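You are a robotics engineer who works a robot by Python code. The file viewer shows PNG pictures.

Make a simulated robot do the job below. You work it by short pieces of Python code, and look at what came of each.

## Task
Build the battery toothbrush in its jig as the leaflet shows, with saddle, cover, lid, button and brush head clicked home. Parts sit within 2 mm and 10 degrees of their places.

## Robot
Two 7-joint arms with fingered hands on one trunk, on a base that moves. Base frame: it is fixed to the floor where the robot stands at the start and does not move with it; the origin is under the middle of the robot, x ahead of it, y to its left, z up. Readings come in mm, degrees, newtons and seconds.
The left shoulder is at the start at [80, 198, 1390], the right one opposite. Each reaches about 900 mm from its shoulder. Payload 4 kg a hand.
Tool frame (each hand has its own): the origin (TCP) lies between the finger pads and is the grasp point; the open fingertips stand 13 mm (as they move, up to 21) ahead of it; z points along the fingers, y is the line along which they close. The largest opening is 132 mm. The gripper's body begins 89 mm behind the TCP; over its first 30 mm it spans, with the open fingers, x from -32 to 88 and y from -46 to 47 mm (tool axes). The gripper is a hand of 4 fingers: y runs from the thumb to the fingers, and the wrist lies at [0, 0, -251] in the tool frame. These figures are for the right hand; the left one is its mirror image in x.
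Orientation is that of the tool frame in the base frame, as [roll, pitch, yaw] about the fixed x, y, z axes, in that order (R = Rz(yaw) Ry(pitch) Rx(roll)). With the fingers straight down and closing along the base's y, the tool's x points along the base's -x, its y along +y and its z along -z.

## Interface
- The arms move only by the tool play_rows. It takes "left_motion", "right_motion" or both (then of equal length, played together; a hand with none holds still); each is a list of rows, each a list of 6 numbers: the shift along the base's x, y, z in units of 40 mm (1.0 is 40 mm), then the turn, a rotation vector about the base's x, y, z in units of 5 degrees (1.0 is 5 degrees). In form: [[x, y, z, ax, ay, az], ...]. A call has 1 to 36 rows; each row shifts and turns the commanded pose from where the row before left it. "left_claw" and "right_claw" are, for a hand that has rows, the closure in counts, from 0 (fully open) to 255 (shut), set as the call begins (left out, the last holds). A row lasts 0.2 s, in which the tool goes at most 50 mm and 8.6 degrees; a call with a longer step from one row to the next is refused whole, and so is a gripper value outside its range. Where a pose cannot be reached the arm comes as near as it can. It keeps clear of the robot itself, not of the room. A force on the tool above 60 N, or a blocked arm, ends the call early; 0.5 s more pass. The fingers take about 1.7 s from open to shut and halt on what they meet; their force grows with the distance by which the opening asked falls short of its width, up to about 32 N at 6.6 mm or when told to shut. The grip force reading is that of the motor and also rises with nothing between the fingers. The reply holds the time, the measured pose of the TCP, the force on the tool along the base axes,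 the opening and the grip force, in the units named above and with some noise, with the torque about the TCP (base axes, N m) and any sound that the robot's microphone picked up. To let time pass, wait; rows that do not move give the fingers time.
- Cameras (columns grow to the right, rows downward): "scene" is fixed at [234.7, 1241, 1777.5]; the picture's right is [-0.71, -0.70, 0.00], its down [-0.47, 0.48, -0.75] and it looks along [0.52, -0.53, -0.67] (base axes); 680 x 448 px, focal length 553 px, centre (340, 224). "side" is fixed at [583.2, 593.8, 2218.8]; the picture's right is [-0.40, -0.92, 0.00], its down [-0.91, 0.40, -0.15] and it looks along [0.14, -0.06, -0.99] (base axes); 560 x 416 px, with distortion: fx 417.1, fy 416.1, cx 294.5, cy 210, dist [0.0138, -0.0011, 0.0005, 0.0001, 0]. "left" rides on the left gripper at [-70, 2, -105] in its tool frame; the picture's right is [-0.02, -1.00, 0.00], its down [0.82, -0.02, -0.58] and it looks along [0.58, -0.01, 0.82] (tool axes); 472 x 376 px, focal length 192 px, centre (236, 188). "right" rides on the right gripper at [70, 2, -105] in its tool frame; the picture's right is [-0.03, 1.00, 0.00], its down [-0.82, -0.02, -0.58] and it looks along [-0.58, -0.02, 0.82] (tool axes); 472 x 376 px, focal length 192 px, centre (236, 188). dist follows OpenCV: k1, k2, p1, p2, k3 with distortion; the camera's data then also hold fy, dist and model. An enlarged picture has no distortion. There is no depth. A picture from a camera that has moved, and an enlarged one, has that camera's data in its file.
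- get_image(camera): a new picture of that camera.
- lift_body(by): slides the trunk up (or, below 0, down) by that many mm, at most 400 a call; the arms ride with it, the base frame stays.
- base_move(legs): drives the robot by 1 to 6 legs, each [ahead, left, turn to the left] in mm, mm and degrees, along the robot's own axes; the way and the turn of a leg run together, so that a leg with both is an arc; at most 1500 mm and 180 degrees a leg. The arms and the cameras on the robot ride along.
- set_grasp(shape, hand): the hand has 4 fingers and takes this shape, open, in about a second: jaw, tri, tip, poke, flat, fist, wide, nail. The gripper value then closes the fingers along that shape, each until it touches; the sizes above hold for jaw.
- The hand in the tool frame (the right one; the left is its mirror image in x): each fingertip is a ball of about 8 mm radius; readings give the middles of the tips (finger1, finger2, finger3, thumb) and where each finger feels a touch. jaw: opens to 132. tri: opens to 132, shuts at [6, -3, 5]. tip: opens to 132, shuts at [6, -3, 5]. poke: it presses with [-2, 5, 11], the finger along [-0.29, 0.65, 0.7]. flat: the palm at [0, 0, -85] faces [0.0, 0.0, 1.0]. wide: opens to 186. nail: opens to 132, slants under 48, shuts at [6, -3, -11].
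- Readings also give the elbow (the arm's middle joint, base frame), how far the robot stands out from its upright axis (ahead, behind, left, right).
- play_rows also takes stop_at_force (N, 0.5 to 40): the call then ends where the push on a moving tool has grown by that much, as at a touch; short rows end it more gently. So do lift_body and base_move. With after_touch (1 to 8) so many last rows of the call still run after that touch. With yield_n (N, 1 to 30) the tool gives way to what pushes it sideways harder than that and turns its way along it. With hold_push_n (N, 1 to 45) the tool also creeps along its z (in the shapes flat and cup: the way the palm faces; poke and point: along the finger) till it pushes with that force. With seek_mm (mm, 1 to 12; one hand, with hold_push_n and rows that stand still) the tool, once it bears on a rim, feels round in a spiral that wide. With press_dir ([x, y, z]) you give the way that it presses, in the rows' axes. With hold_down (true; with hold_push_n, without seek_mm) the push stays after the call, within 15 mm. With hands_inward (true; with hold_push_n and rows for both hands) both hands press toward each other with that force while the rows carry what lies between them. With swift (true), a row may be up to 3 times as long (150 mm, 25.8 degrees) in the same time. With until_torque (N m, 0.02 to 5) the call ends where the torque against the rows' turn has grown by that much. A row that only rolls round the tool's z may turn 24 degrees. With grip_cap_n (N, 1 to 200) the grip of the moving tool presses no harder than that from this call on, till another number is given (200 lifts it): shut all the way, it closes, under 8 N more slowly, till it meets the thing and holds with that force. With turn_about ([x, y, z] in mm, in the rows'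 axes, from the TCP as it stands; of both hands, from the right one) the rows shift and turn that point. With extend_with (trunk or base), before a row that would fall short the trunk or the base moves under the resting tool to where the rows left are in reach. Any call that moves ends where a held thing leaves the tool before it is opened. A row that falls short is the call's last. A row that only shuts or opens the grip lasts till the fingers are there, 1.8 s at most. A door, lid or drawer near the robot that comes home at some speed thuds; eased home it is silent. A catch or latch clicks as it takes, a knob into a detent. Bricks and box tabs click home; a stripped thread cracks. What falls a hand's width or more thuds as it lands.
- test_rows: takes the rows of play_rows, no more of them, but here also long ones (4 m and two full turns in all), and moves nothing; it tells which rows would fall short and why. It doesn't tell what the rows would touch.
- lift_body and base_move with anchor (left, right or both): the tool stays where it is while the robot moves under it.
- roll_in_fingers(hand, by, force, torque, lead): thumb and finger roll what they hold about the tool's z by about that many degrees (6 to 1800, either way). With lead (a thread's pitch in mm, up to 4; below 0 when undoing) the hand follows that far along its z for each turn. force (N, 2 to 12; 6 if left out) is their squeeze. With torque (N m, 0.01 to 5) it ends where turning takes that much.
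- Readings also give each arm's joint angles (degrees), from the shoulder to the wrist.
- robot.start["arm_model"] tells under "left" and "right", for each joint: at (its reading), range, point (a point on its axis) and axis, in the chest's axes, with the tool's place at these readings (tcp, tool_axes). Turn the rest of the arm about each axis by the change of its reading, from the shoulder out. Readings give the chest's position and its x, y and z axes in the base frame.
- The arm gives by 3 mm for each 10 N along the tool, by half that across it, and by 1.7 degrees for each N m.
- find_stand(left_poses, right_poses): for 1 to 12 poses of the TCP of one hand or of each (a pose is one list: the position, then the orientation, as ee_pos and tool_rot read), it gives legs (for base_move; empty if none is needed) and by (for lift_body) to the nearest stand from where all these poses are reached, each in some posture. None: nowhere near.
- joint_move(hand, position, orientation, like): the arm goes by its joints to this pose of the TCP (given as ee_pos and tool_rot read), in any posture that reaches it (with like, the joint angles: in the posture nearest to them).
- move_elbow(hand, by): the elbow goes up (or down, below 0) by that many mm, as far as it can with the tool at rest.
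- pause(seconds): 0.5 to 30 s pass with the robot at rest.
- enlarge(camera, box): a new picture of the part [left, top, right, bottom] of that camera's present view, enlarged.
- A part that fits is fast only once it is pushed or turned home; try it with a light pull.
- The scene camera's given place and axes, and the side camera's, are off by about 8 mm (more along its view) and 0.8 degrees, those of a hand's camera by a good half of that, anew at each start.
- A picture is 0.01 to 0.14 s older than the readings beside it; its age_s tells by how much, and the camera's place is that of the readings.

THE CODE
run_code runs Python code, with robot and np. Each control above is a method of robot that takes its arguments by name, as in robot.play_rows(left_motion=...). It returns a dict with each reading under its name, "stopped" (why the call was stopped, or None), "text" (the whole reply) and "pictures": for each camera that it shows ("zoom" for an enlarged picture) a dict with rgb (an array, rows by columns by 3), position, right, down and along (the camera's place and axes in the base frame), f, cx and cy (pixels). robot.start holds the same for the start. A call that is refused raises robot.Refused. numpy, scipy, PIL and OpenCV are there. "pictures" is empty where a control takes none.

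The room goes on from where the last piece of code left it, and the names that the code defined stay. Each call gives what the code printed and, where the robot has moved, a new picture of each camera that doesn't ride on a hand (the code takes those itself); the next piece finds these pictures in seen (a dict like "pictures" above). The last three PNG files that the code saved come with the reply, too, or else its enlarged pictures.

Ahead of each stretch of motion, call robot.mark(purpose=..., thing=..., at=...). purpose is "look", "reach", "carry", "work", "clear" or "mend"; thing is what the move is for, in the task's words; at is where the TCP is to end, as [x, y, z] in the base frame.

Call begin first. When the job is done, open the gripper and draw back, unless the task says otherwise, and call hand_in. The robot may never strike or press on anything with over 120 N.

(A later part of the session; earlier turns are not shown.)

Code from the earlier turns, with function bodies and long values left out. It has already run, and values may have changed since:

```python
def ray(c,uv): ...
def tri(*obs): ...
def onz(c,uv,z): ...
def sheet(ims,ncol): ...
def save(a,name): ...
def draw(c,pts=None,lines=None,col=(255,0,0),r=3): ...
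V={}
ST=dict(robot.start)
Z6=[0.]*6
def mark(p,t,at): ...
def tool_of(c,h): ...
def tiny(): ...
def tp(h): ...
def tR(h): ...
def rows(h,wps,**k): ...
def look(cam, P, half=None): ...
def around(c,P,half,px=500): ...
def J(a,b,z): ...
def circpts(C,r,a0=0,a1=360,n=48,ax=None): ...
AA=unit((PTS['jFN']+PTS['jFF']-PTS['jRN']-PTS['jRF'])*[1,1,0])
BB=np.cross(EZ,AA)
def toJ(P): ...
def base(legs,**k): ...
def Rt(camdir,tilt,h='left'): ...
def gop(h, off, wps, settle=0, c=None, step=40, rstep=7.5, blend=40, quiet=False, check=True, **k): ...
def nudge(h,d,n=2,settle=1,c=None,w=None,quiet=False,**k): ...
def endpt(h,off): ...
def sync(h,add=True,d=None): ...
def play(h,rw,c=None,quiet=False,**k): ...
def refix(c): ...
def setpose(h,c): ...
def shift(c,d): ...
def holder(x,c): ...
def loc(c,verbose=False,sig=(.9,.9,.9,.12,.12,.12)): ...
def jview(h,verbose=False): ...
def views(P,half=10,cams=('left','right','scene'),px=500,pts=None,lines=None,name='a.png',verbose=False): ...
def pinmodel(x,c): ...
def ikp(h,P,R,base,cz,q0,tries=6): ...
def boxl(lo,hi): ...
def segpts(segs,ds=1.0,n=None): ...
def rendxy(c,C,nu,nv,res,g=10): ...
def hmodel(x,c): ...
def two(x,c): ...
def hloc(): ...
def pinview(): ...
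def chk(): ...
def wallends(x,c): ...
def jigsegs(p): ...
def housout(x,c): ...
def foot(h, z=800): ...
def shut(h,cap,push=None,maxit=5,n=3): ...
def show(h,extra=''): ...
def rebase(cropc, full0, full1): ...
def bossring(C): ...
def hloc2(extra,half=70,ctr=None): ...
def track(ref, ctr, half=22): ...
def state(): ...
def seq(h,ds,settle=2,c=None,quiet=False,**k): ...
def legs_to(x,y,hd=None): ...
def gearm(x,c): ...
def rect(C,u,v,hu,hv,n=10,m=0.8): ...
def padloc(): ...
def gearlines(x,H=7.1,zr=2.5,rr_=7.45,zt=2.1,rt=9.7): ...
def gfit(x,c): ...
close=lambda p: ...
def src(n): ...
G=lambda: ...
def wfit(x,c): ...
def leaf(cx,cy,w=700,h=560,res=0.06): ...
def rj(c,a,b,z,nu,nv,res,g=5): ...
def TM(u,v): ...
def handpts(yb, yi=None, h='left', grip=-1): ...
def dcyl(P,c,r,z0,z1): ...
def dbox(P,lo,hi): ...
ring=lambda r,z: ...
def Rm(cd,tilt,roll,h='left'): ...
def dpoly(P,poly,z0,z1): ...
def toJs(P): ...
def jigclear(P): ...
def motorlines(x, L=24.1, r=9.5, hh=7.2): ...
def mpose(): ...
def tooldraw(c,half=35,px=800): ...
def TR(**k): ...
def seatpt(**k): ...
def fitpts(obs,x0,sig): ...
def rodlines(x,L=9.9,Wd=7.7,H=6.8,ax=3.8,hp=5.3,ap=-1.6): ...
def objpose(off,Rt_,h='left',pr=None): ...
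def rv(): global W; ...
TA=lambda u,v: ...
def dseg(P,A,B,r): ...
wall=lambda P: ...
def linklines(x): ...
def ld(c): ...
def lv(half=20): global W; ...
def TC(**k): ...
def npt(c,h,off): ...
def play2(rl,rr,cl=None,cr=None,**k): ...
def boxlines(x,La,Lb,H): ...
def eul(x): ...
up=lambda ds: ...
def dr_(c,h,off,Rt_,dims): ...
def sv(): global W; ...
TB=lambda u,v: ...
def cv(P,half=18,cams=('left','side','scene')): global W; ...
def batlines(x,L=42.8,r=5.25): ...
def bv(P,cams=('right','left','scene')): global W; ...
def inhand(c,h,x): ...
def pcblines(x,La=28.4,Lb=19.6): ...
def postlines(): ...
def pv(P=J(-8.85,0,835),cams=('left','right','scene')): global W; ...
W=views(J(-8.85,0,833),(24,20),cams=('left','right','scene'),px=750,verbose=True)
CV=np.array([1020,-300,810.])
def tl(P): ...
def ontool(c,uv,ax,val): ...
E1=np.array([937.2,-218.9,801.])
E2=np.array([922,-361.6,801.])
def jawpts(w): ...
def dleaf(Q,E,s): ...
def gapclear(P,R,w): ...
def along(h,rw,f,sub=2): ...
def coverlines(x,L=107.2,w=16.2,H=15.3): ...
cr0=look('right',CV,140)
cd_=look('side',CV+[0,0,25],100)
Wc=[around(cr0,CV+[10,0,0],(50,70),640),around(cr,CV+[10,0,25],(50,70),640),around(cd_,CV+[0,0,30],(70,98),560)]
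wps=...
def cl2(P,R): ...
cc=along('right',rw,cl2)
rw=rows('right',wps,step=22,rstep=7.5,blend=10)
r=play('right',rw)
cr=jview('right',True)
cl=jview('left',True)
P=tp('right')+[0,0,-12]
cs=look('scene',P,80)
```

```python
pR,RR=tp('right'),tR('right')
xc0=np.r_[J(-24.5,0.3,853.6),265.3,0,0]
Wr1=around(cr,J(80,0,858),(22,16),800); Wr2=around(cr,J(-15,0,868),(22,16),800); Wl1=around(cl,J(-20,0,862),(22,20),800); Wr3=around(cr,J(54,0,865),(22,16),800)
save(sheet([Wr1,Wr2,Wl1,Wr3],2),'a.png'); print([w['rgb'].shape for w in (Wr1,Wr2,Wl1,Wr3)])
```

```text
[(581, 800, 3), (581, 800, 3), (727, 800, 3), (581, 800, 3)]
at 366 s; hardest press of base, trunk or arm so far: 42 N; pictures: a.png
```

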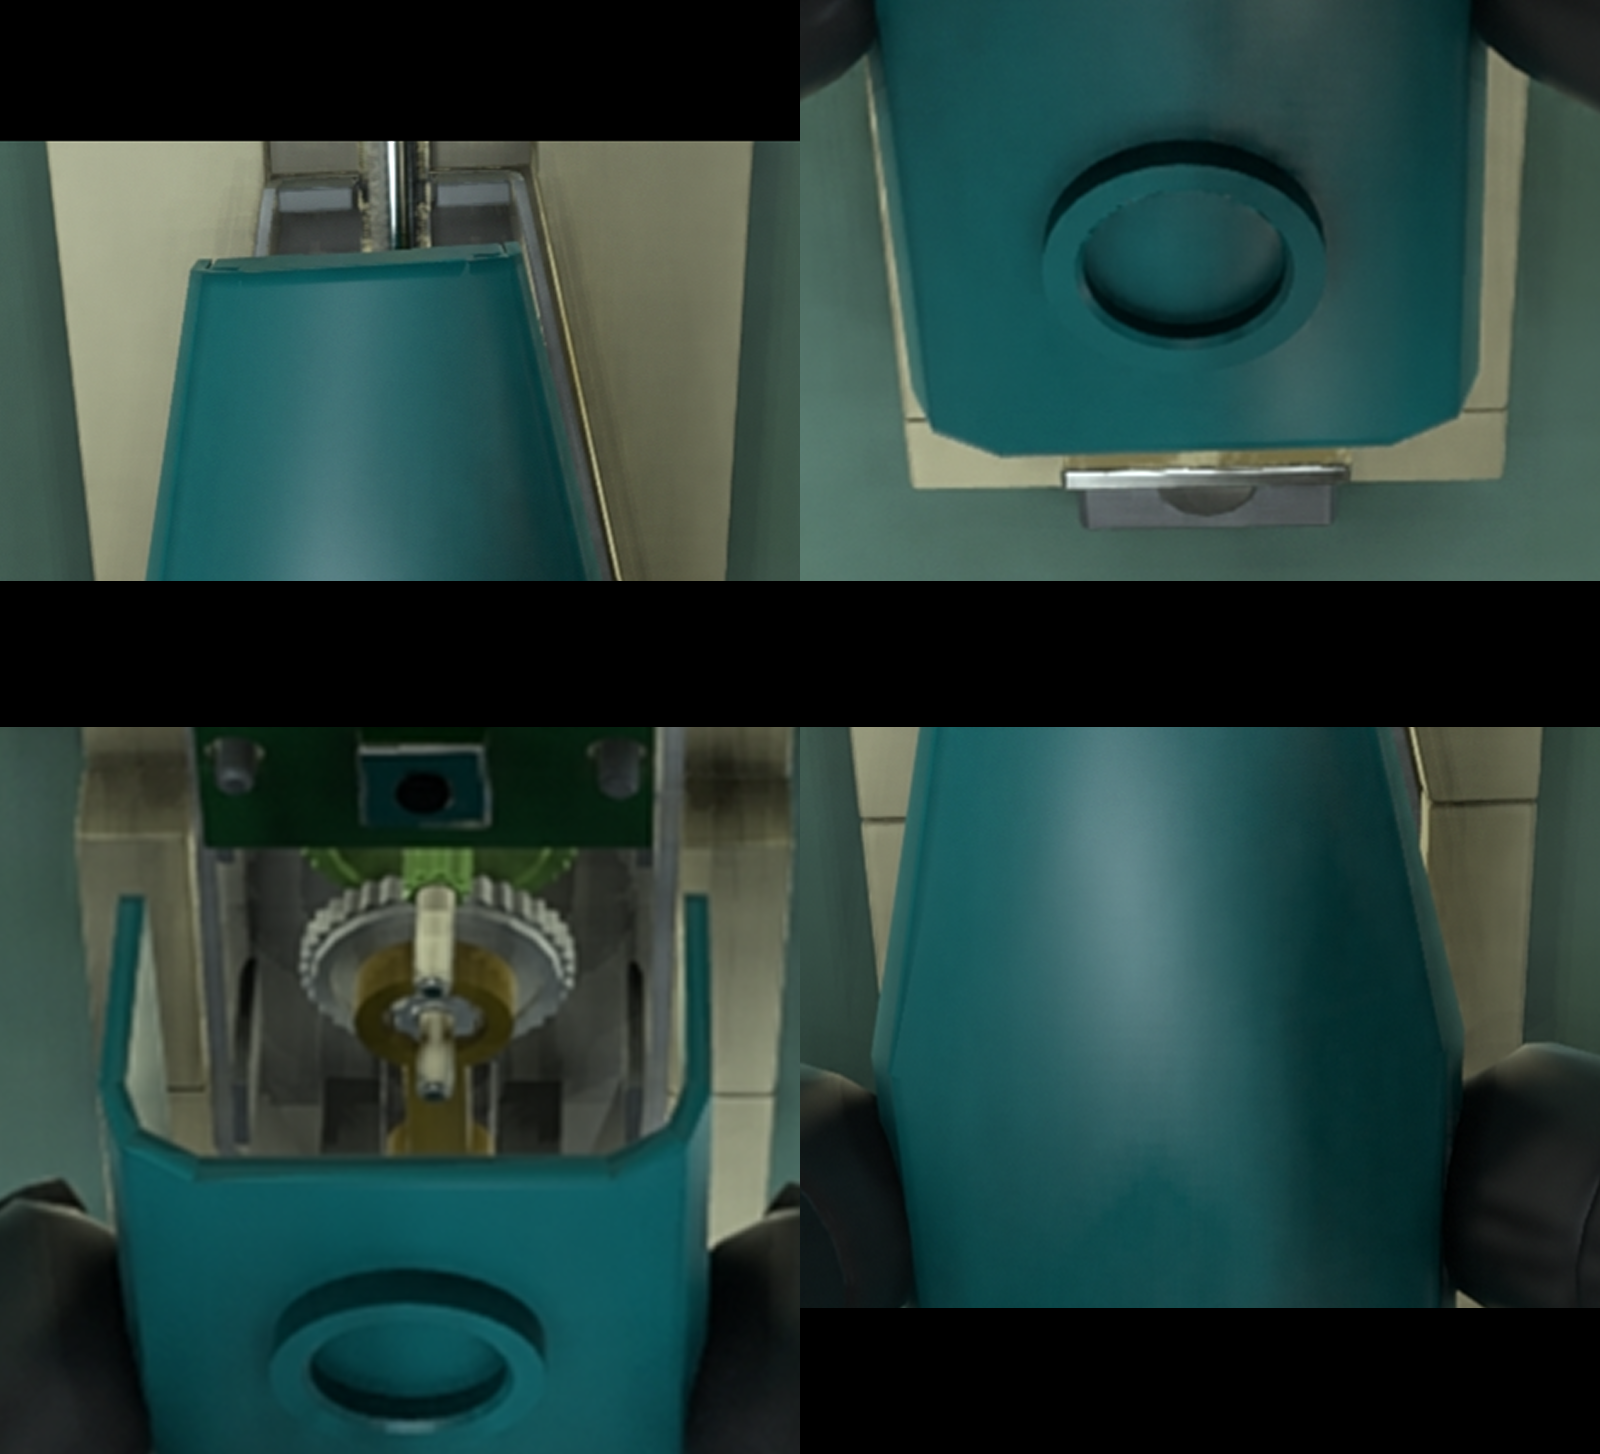

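```python
def T2(u,v): 
    P,e=tri((Wr2,np.array(u)-[800,0]),(Wl1,np.array(v)-[0,727])); return toJ(P),e
for n,u,v in [('top+b',(1002,456),(612,1176)),('top-b',(1392,444),(195,1178)),('ch+b',(931,431),(690,1142)),('ch-b',(1459,416),(120,1147)),('ring',(1184,268),(408,1376))]: print(n,*T2(u,v))
o_,d_=None,None
def ona(c,uv,a):
    o,d=ray(c,uv); t=(a-toJ(o)[0])/(d@AA); return toJ(o+t*d)
for a in(-25.5,-26): print(a,ona(Wl1,(119,170),a),ona(Wl1,(708,168),a))
for z in (853.5,): print('nose',toJ(onz(Wr1,(199,260),z)),toJ(onz(Wr1,(517,241),z)))
print('shoulder',toJ(onz(Wr3,(72,325),864)),toJ(onz(Wr3,(664,303),864)))
print('housing nose',toJ(onz(Wr1,(266,180),821.45)),toJ(onz(Wr1,(521,174),821.45)),'rod',toJ(onz(Wr1,(399,160),819.6)))
print('posts',toJ(onz(Wl1,(233,780-727),834.6)),toJ(onz(Wl1,(618,783-727),834.6)),'switch',toJ(onz(Wl1,(423,795-727),836)))
save(sheet([rj(cl,-30,0,822.2,900,450,0.1),rj(cr,60,0,821.5,900,450,0.1)],2),'a.png')
```

```text
top+b [-25.63  11.48 869.99] [0.1, 0.1]
top-b [-25.09 -10.52 870.06] [0.15, 0.15]
ch+b [-25.62  15.63 868.03] [0.09, 0.09]
ch-b [-24.88 -14.55 868.25] [0.04, 0.04]
ring [ -9.22   0.77 872.11] [0.01, 0.01]
-25.5 [-25.5  -15.98 853.87] [-25.5   16.88 853.3 ]
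-26 [-26.   -15.93 854.2 ] [-26.    16.86 853.63]
nose [ 81.37  11.38 853.5 ] [ 81.81  -6.6  853.5 ]
shoulder [ 52.23  18.41 864.  ] [ 52.59 -14.67 864.  ]
housing nose [ 82.87   9.32 821.45] [ 82.73  -8.43 821.45] rod [ 83.69   0.03 819.6 ]
posts [ -8.58 -11.73 834.6 ] [ -8.77  12.12 834.6 ] switch [ -9.32   0.09 836.  ]
at 366 s; hardest press of base, trunk or arm so far: 42 N; pictures: a.png
```

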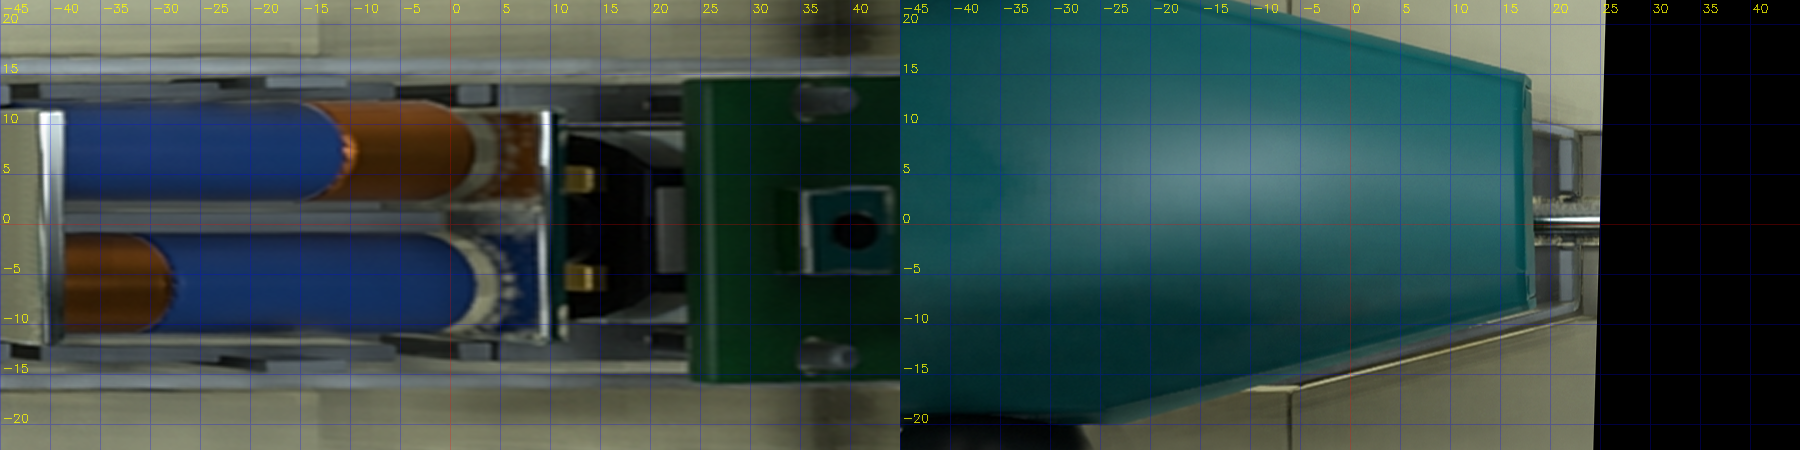

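```python
def coverlines(x,L=107.0,w=16.45,H=16.4):
    R=eul(x); o=x[:3]; P=lambda a,b,z:o+R@np.array([a,b,z])
    bot=[P(0,w,0),P(77.8,w,0),P(L,9,0),P(L,-9,0),P(77.8,-w,0),P(0,-w,0)]
    rear=[P(0,w,0),P(0,w,10.5),P(0,15.1,14.5),P(0,11,H),P(0,-11,H),P(0,-15.1,14.5),P(0,-w,10.5),P(0,-w,0)]
    return [bot,rear,list(circpts(P(16.15,0,18.5),5.5,0,360,24,(R[:,0],R[:,1]))[0]),list(circpts(P(16.15,0,18.5),7.5,0,360,24,(R[:,0],R[:,1]))[0])]
xc=np.r_[J(-25.35,0.48,853.6),265.16+1.02,0,0]
offC,RCt=inhand(cr,'right',xc); print(offC)
Rgoal=eul(np.r_[0,0,0,265.26,0,0])@RCt.T
gop('right',offC,[(J(-24.6,0.15,836.0),Rgoal)],settle=2,step=8,rstep=1)
def cv(z=0):
    global W
    cr=jview('right',True); cl=jview('left',True); x=objpose(offC,RCt,'right'); R=eul(x)
    print('rear',toJ(x[:3]),'nose',toJ(x[:3]+107*R[:,0]),x[3:])
    zz=x[2]; L=coverlines(x)
    cr2=look('right',J(85,0,zz),25); cr2=dict(cr2,**{k:cr[k] for k in('position','right','down','along')}) if False else cr
    W={'r':cr,'l':cl,'n':around(cr,J(72,0,zz),(24,18),800),'rr':around(cr,J(-12,0,zz+12),(26,20),800),'lr':around(cl,J(-22,0,zz+4),(24,18),800),'s':around(look('scene',J(-15,0,zz+5),40),J(-15,0,zz+5),(32,24),800)}
    save(sheet([draw(W[k],None,L) for k in('n','rr','lr','s')],2),'a.png')
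cv()
```

```text
[-49.54  -0.18  14.94]
r t 367.3 P [792.55 152.68 851.22] rpy [179.74  -0.11 -95.71] F [0.6, -0.3, -0.8] T [0.01, -0.01, 0.04] w 29.2 g 12.5 stop: None pt [797.59 201.94 836.19]
   > right_mean force: [-0.18, -0.23, -0.01]
   > right_touch: [[18.1, 15.9, 5.8], [-19.3, 17.2, 4.5], [-17.8, -16.4, 5.1], [19.1, -17.1, 5.4]]
loc right [ 0.23  0.78  0.52 -0.15 -0.    0.14] (240, 0.89, 0.15)
loc left [-0.03  2.28 -0.93 -0.26  0.18  0.07] (191, 0.92, 0.18)
rear [-23.07   0.6  836.15] nose [ 83.93   0.65 835.89] [-94.82  -0.14  -0.21]
at 367 s; hardest press of base, trunk or arm so far: 42 N; pictures: scene, side, a.png
```

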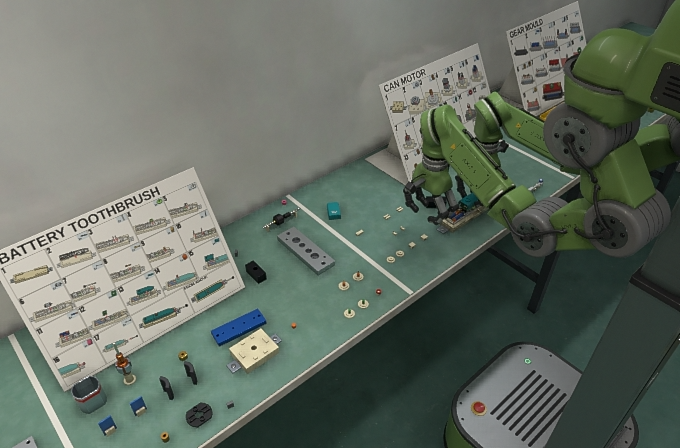

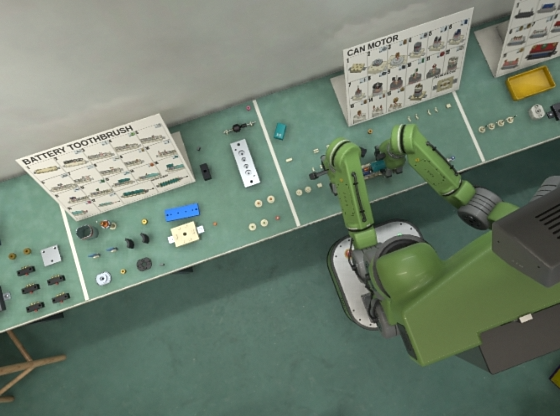

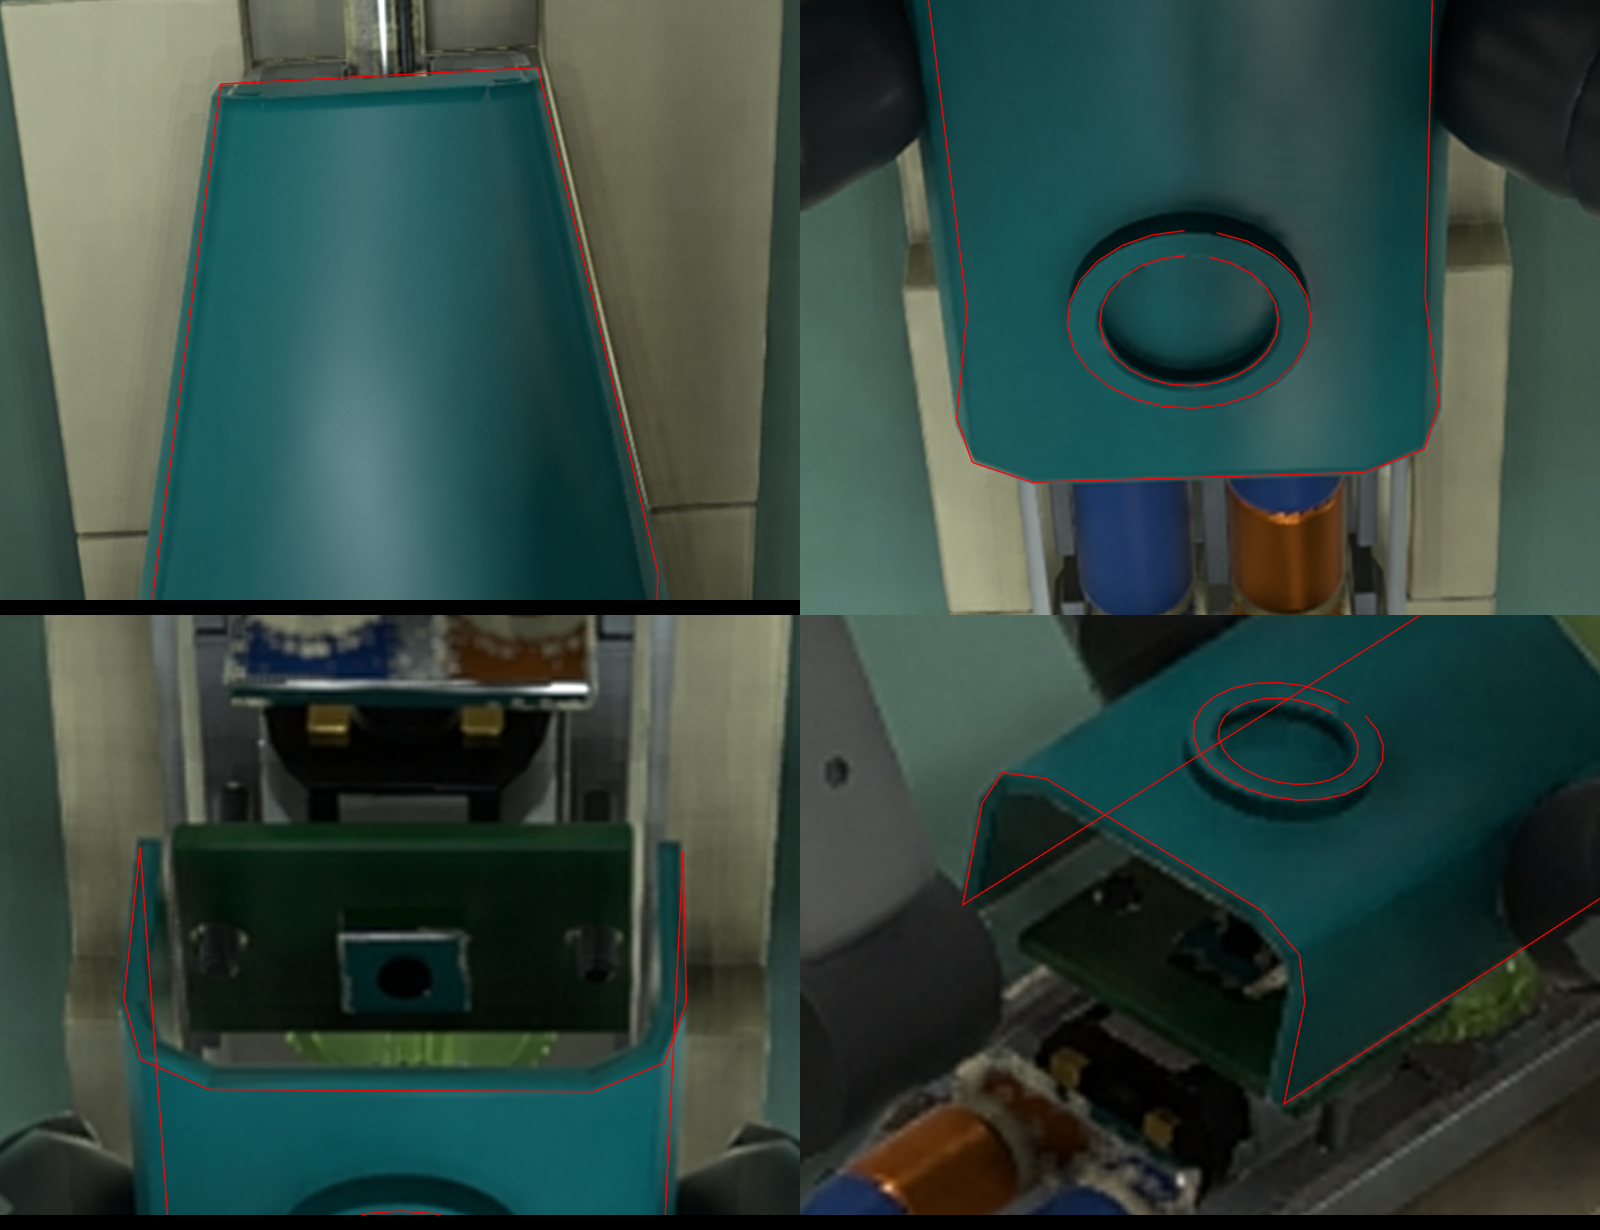

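```python
d=-1.25*AA-0.35*BB
seq('right',[d+[0,0,-1.5],[0,0,-3],[0,0,-3],[0,0,-2.2]],settle=2,stop_at_force=3)
cv()
```

```text
r t 368.7 P [792.3  152.97 841.24] rpy [179.65  -0.06 -95.74] F [0.2, -0.3, 0.1] T [0.03, -0.03, -0.04] w 29.2 g 12.4 stop: None 
   > right_mean force: [-0.19, 0.07, -0.11]
   > right_touch: [[18.2, 16.4, 5.4], [-19.3, 17.5, 4.9], [-18.2, -16.6, 5.1], [18.5, -16.8, 4.9]]
loc right [ 0.44 -1.08  0.44  0.06  0.07  0.09] (256, 0.86, 0.27)
loc left [ 0.3   0.37 -0.31 -0.23  0.22  0.08] (168, 0.9, 0.16)
rear [-25.24  -0.26 825.59] nose [ 81.76  -0.18 825.6 ] [-94.8    0.01  -0.2 ]
at 369 s; hardest press of base, trunk or arm so far: 42 N; pictures: scene, side, a.png
```

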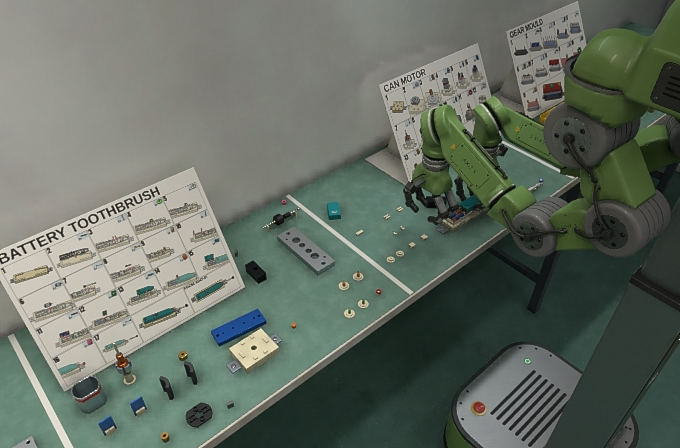

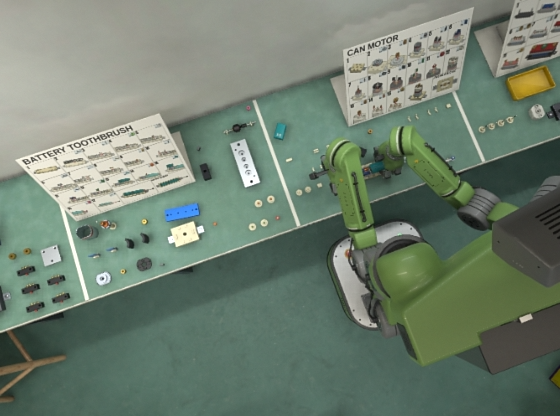

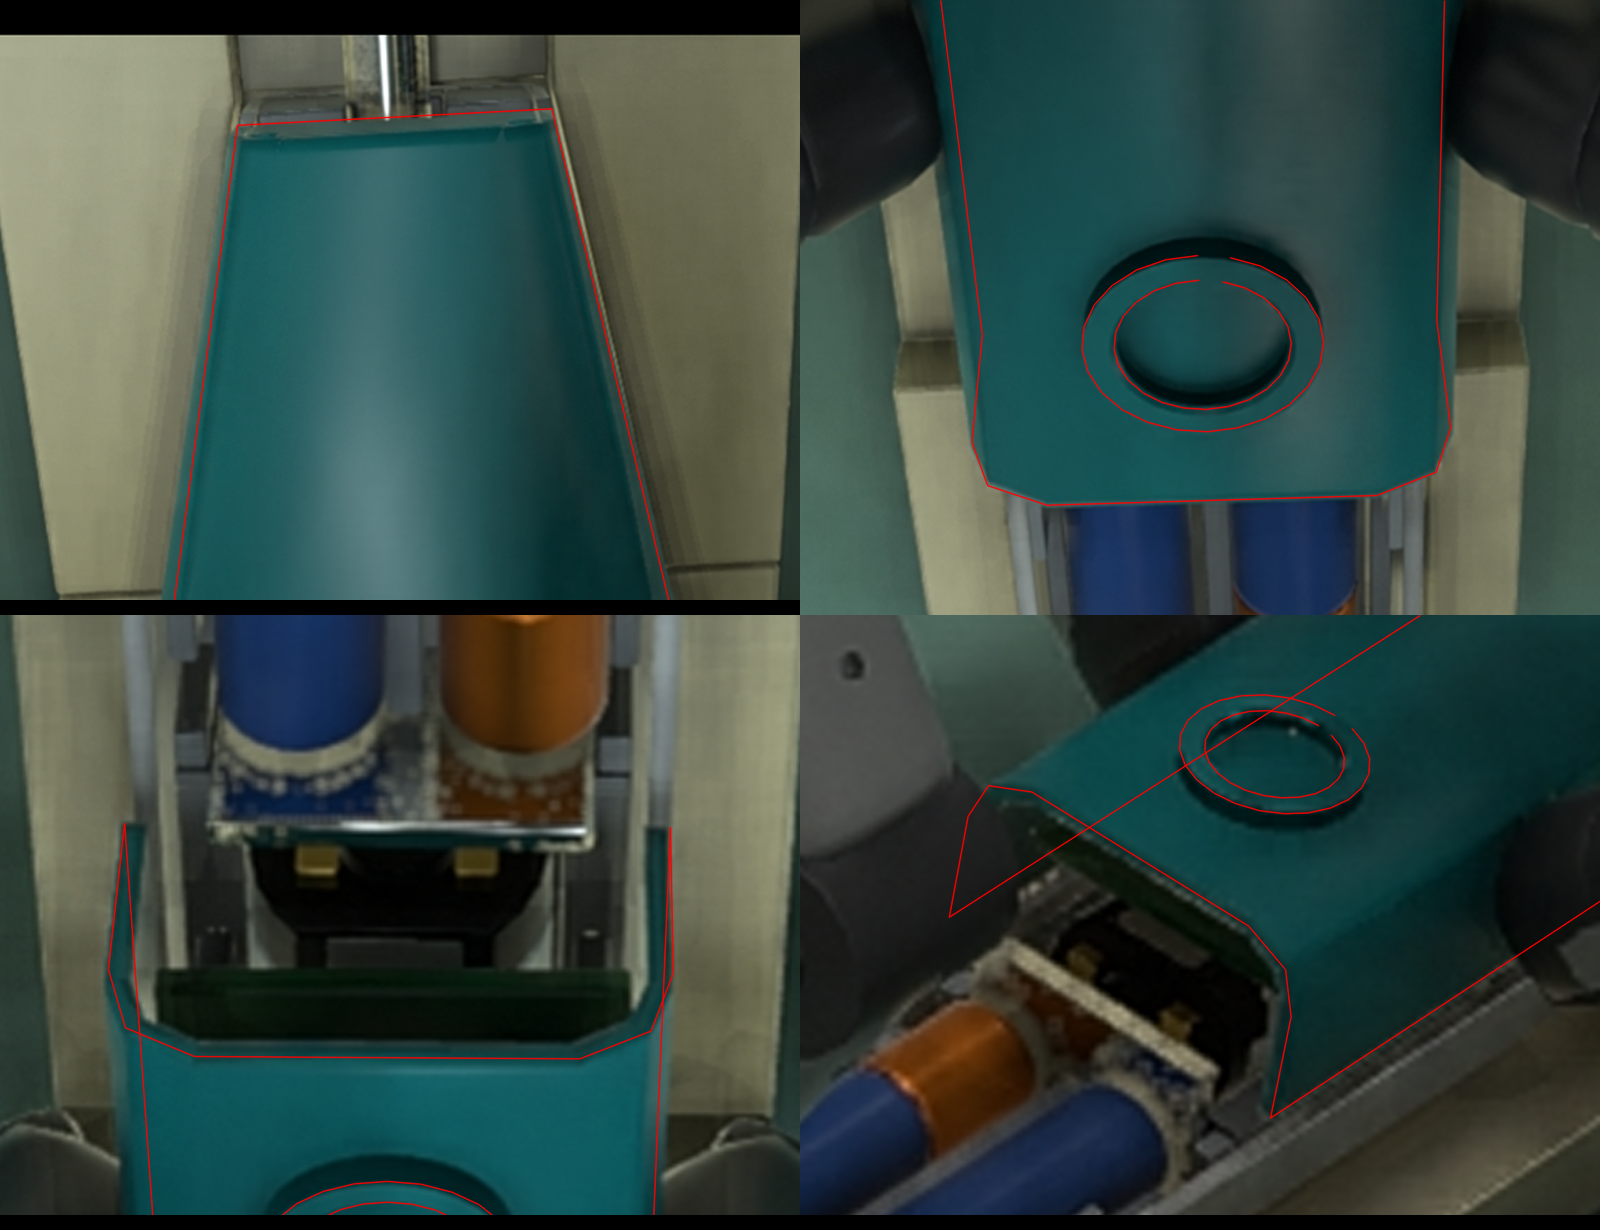

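```python
d=0.5*AA+0.15*BB
seq('right',[d+[0,0,-0.6],[0,0,-1],[0,0,-1],[0,0,-1],[0,0,-0.8]],settle=1,stop_at_force=3)
cv()
```

```text
r t 370.5 P [793.24 152.61 838.54] rpy [179.74  -0.12 -95.78] F [-0.7, -0.2, 3.4] T [0.01, -0.04, 0.0] w 29.2 g 11.9 stop: stopped in row 6 (right hand): the force on the tool changed by as much as was asked; the commanded pose now lies on the row's line, as far along as the tool got 
   > right_touch: [[18.0, 16.3, 4.4], [-19.0, 17.5, 5.2], [-18.0, -16.0, 5.0], [18.9, -17.4, 5.6]]
loc right [ 0.92 -0.27  0.26 -0.01  0.06  0.04] (260, 0.9, 0.29)
loc left [-0.01  0.46 -0.13 -0.23  0.12  0.07] (156, 0.92, 0.16)
rear [-24.23   0.32 823.27] nose [ 82.77   0.41 823.28] [-94.79   0.01  -0.12]
at 370 s; hardest press of base, trunk or arm so far: 42 N; pictures: scene, side, a.png
```

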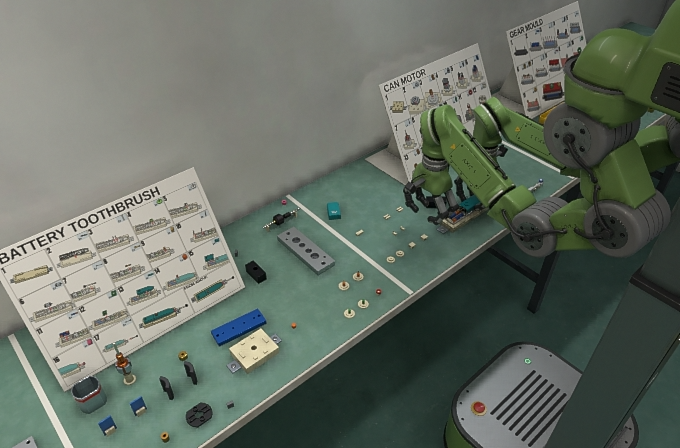

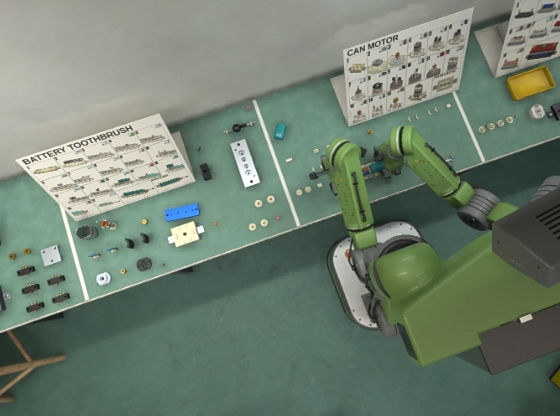

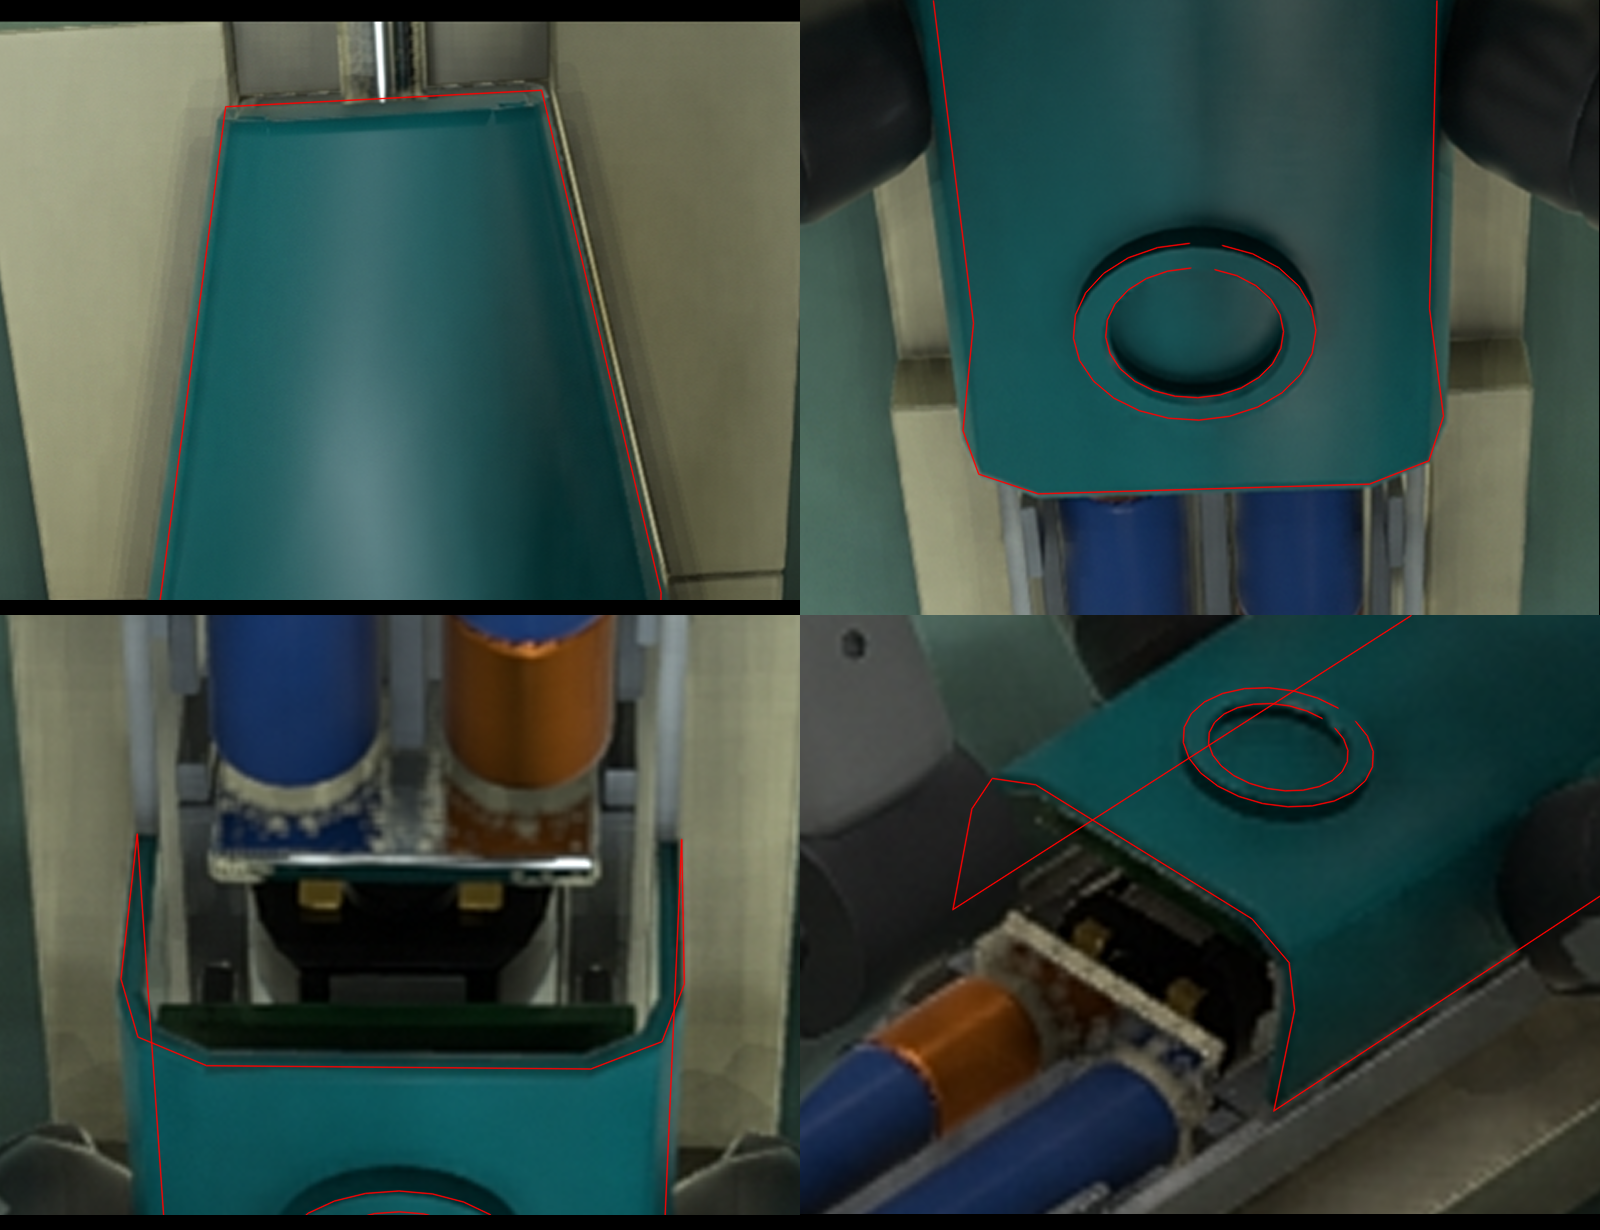

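```python
mark('work','cover',tp('right')-[0,0,1.2])
ST.pop('heard',None)
play('right',[Z6]*7,c=255,grip_cap_n=24,hold_push_n=18)
cv()
```

```text
r t 372.2 P [793.41 153.55 835.22] rpy [179.9   -0.05 -95.63] F [-5.0, -2.5, 20.5] T [-0.11, 0.11, 0.06] w 29.5 g 24.3 stop: None 
   > right_mean force: [-2.16, -1.19, 14.57]
   > right_touch: [[18.3, 17.3, 4.3], [-17.4, 16.9, 4.0], [-18.6, -16.0, 4.7], [19.2, -16.4, 4.6]]
   > heard: snap
loc right [ 0.95 -0.04 -0.4  -0.02  0.12  0.13] (246, 0.92, 0.26)
loc left [ 1.38  0.37 -0.56 -0.11  0.07  0.13] (181, 0.93, 0.14)
rear [-25.01   0.65 820.71] nose [ 81.99   0.85 820.57] [-94.74  -0.08   0.1 ]
at 372 s; hardest press of base, trunk or arm so far: 42 N; pictures: scene, side, a.png
```

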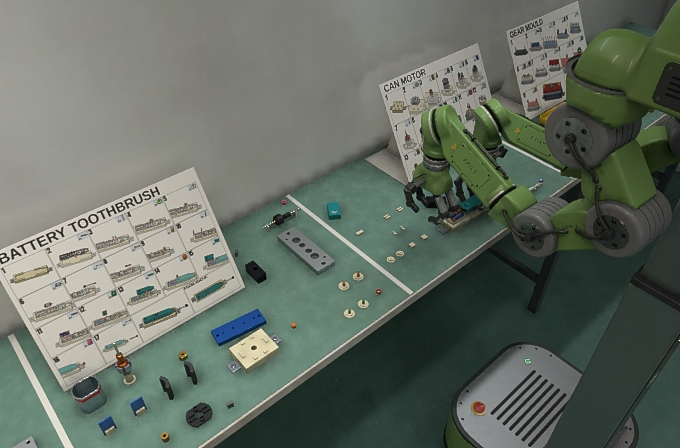

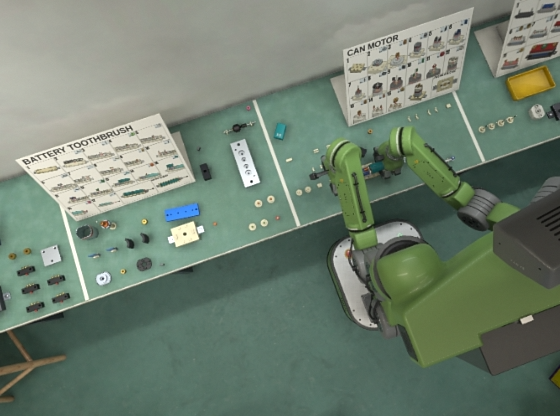

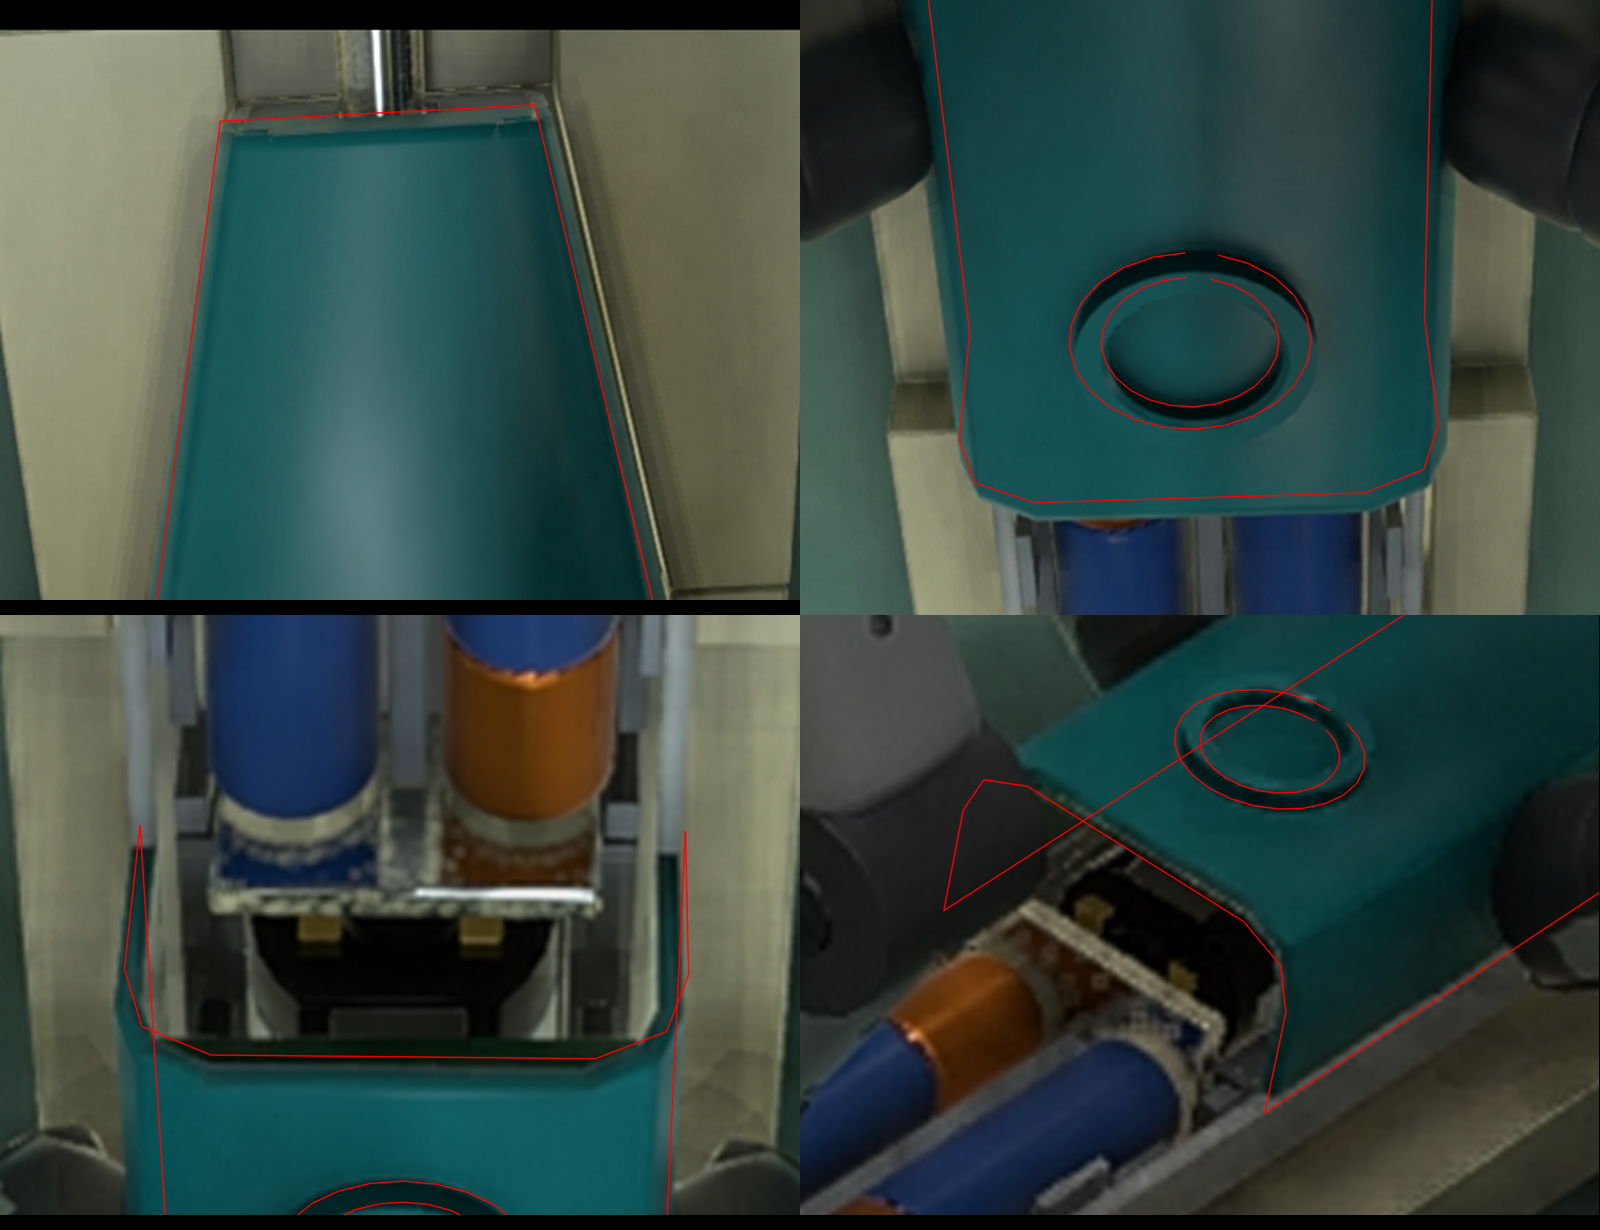

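```python
mark('clear','cover',[782,15,890])
seq('right',[[0,0,3.5],[0,0,3]],settle=0)
BT=np.array([844,759,804.])
cs=look('scene',BT,30); cd_=look('side',BT,30)
Wb=[around(c,BT,(14,12),700) for c in (cs,cd_)]
save(sheet(Wb+[rendxy(look('side',BT,130),[844,759,800],700,600,0.35,20),leaf(1300,640,700,600,0.05)],2),'a.png')
```

```text
r t 372.9 P [793.08 152.29 835.65] rpy [179.74  -0.2  -95.61] F [0.4, 1.2, 3.7] T [-0.06, 0.0, 0.04] w 29.5 g 24.2 stop: None 
   > right_touch: [[17.6, 15.8, 4.4], [-19.0, 16.6, 5.0], [-18.2, -16.2, 4.5], [17.2, -17.5, 4.3]]
at 373 s; hardest press of base, trunk or arm so far: 42 N; pictures: scene, side, a.png
```

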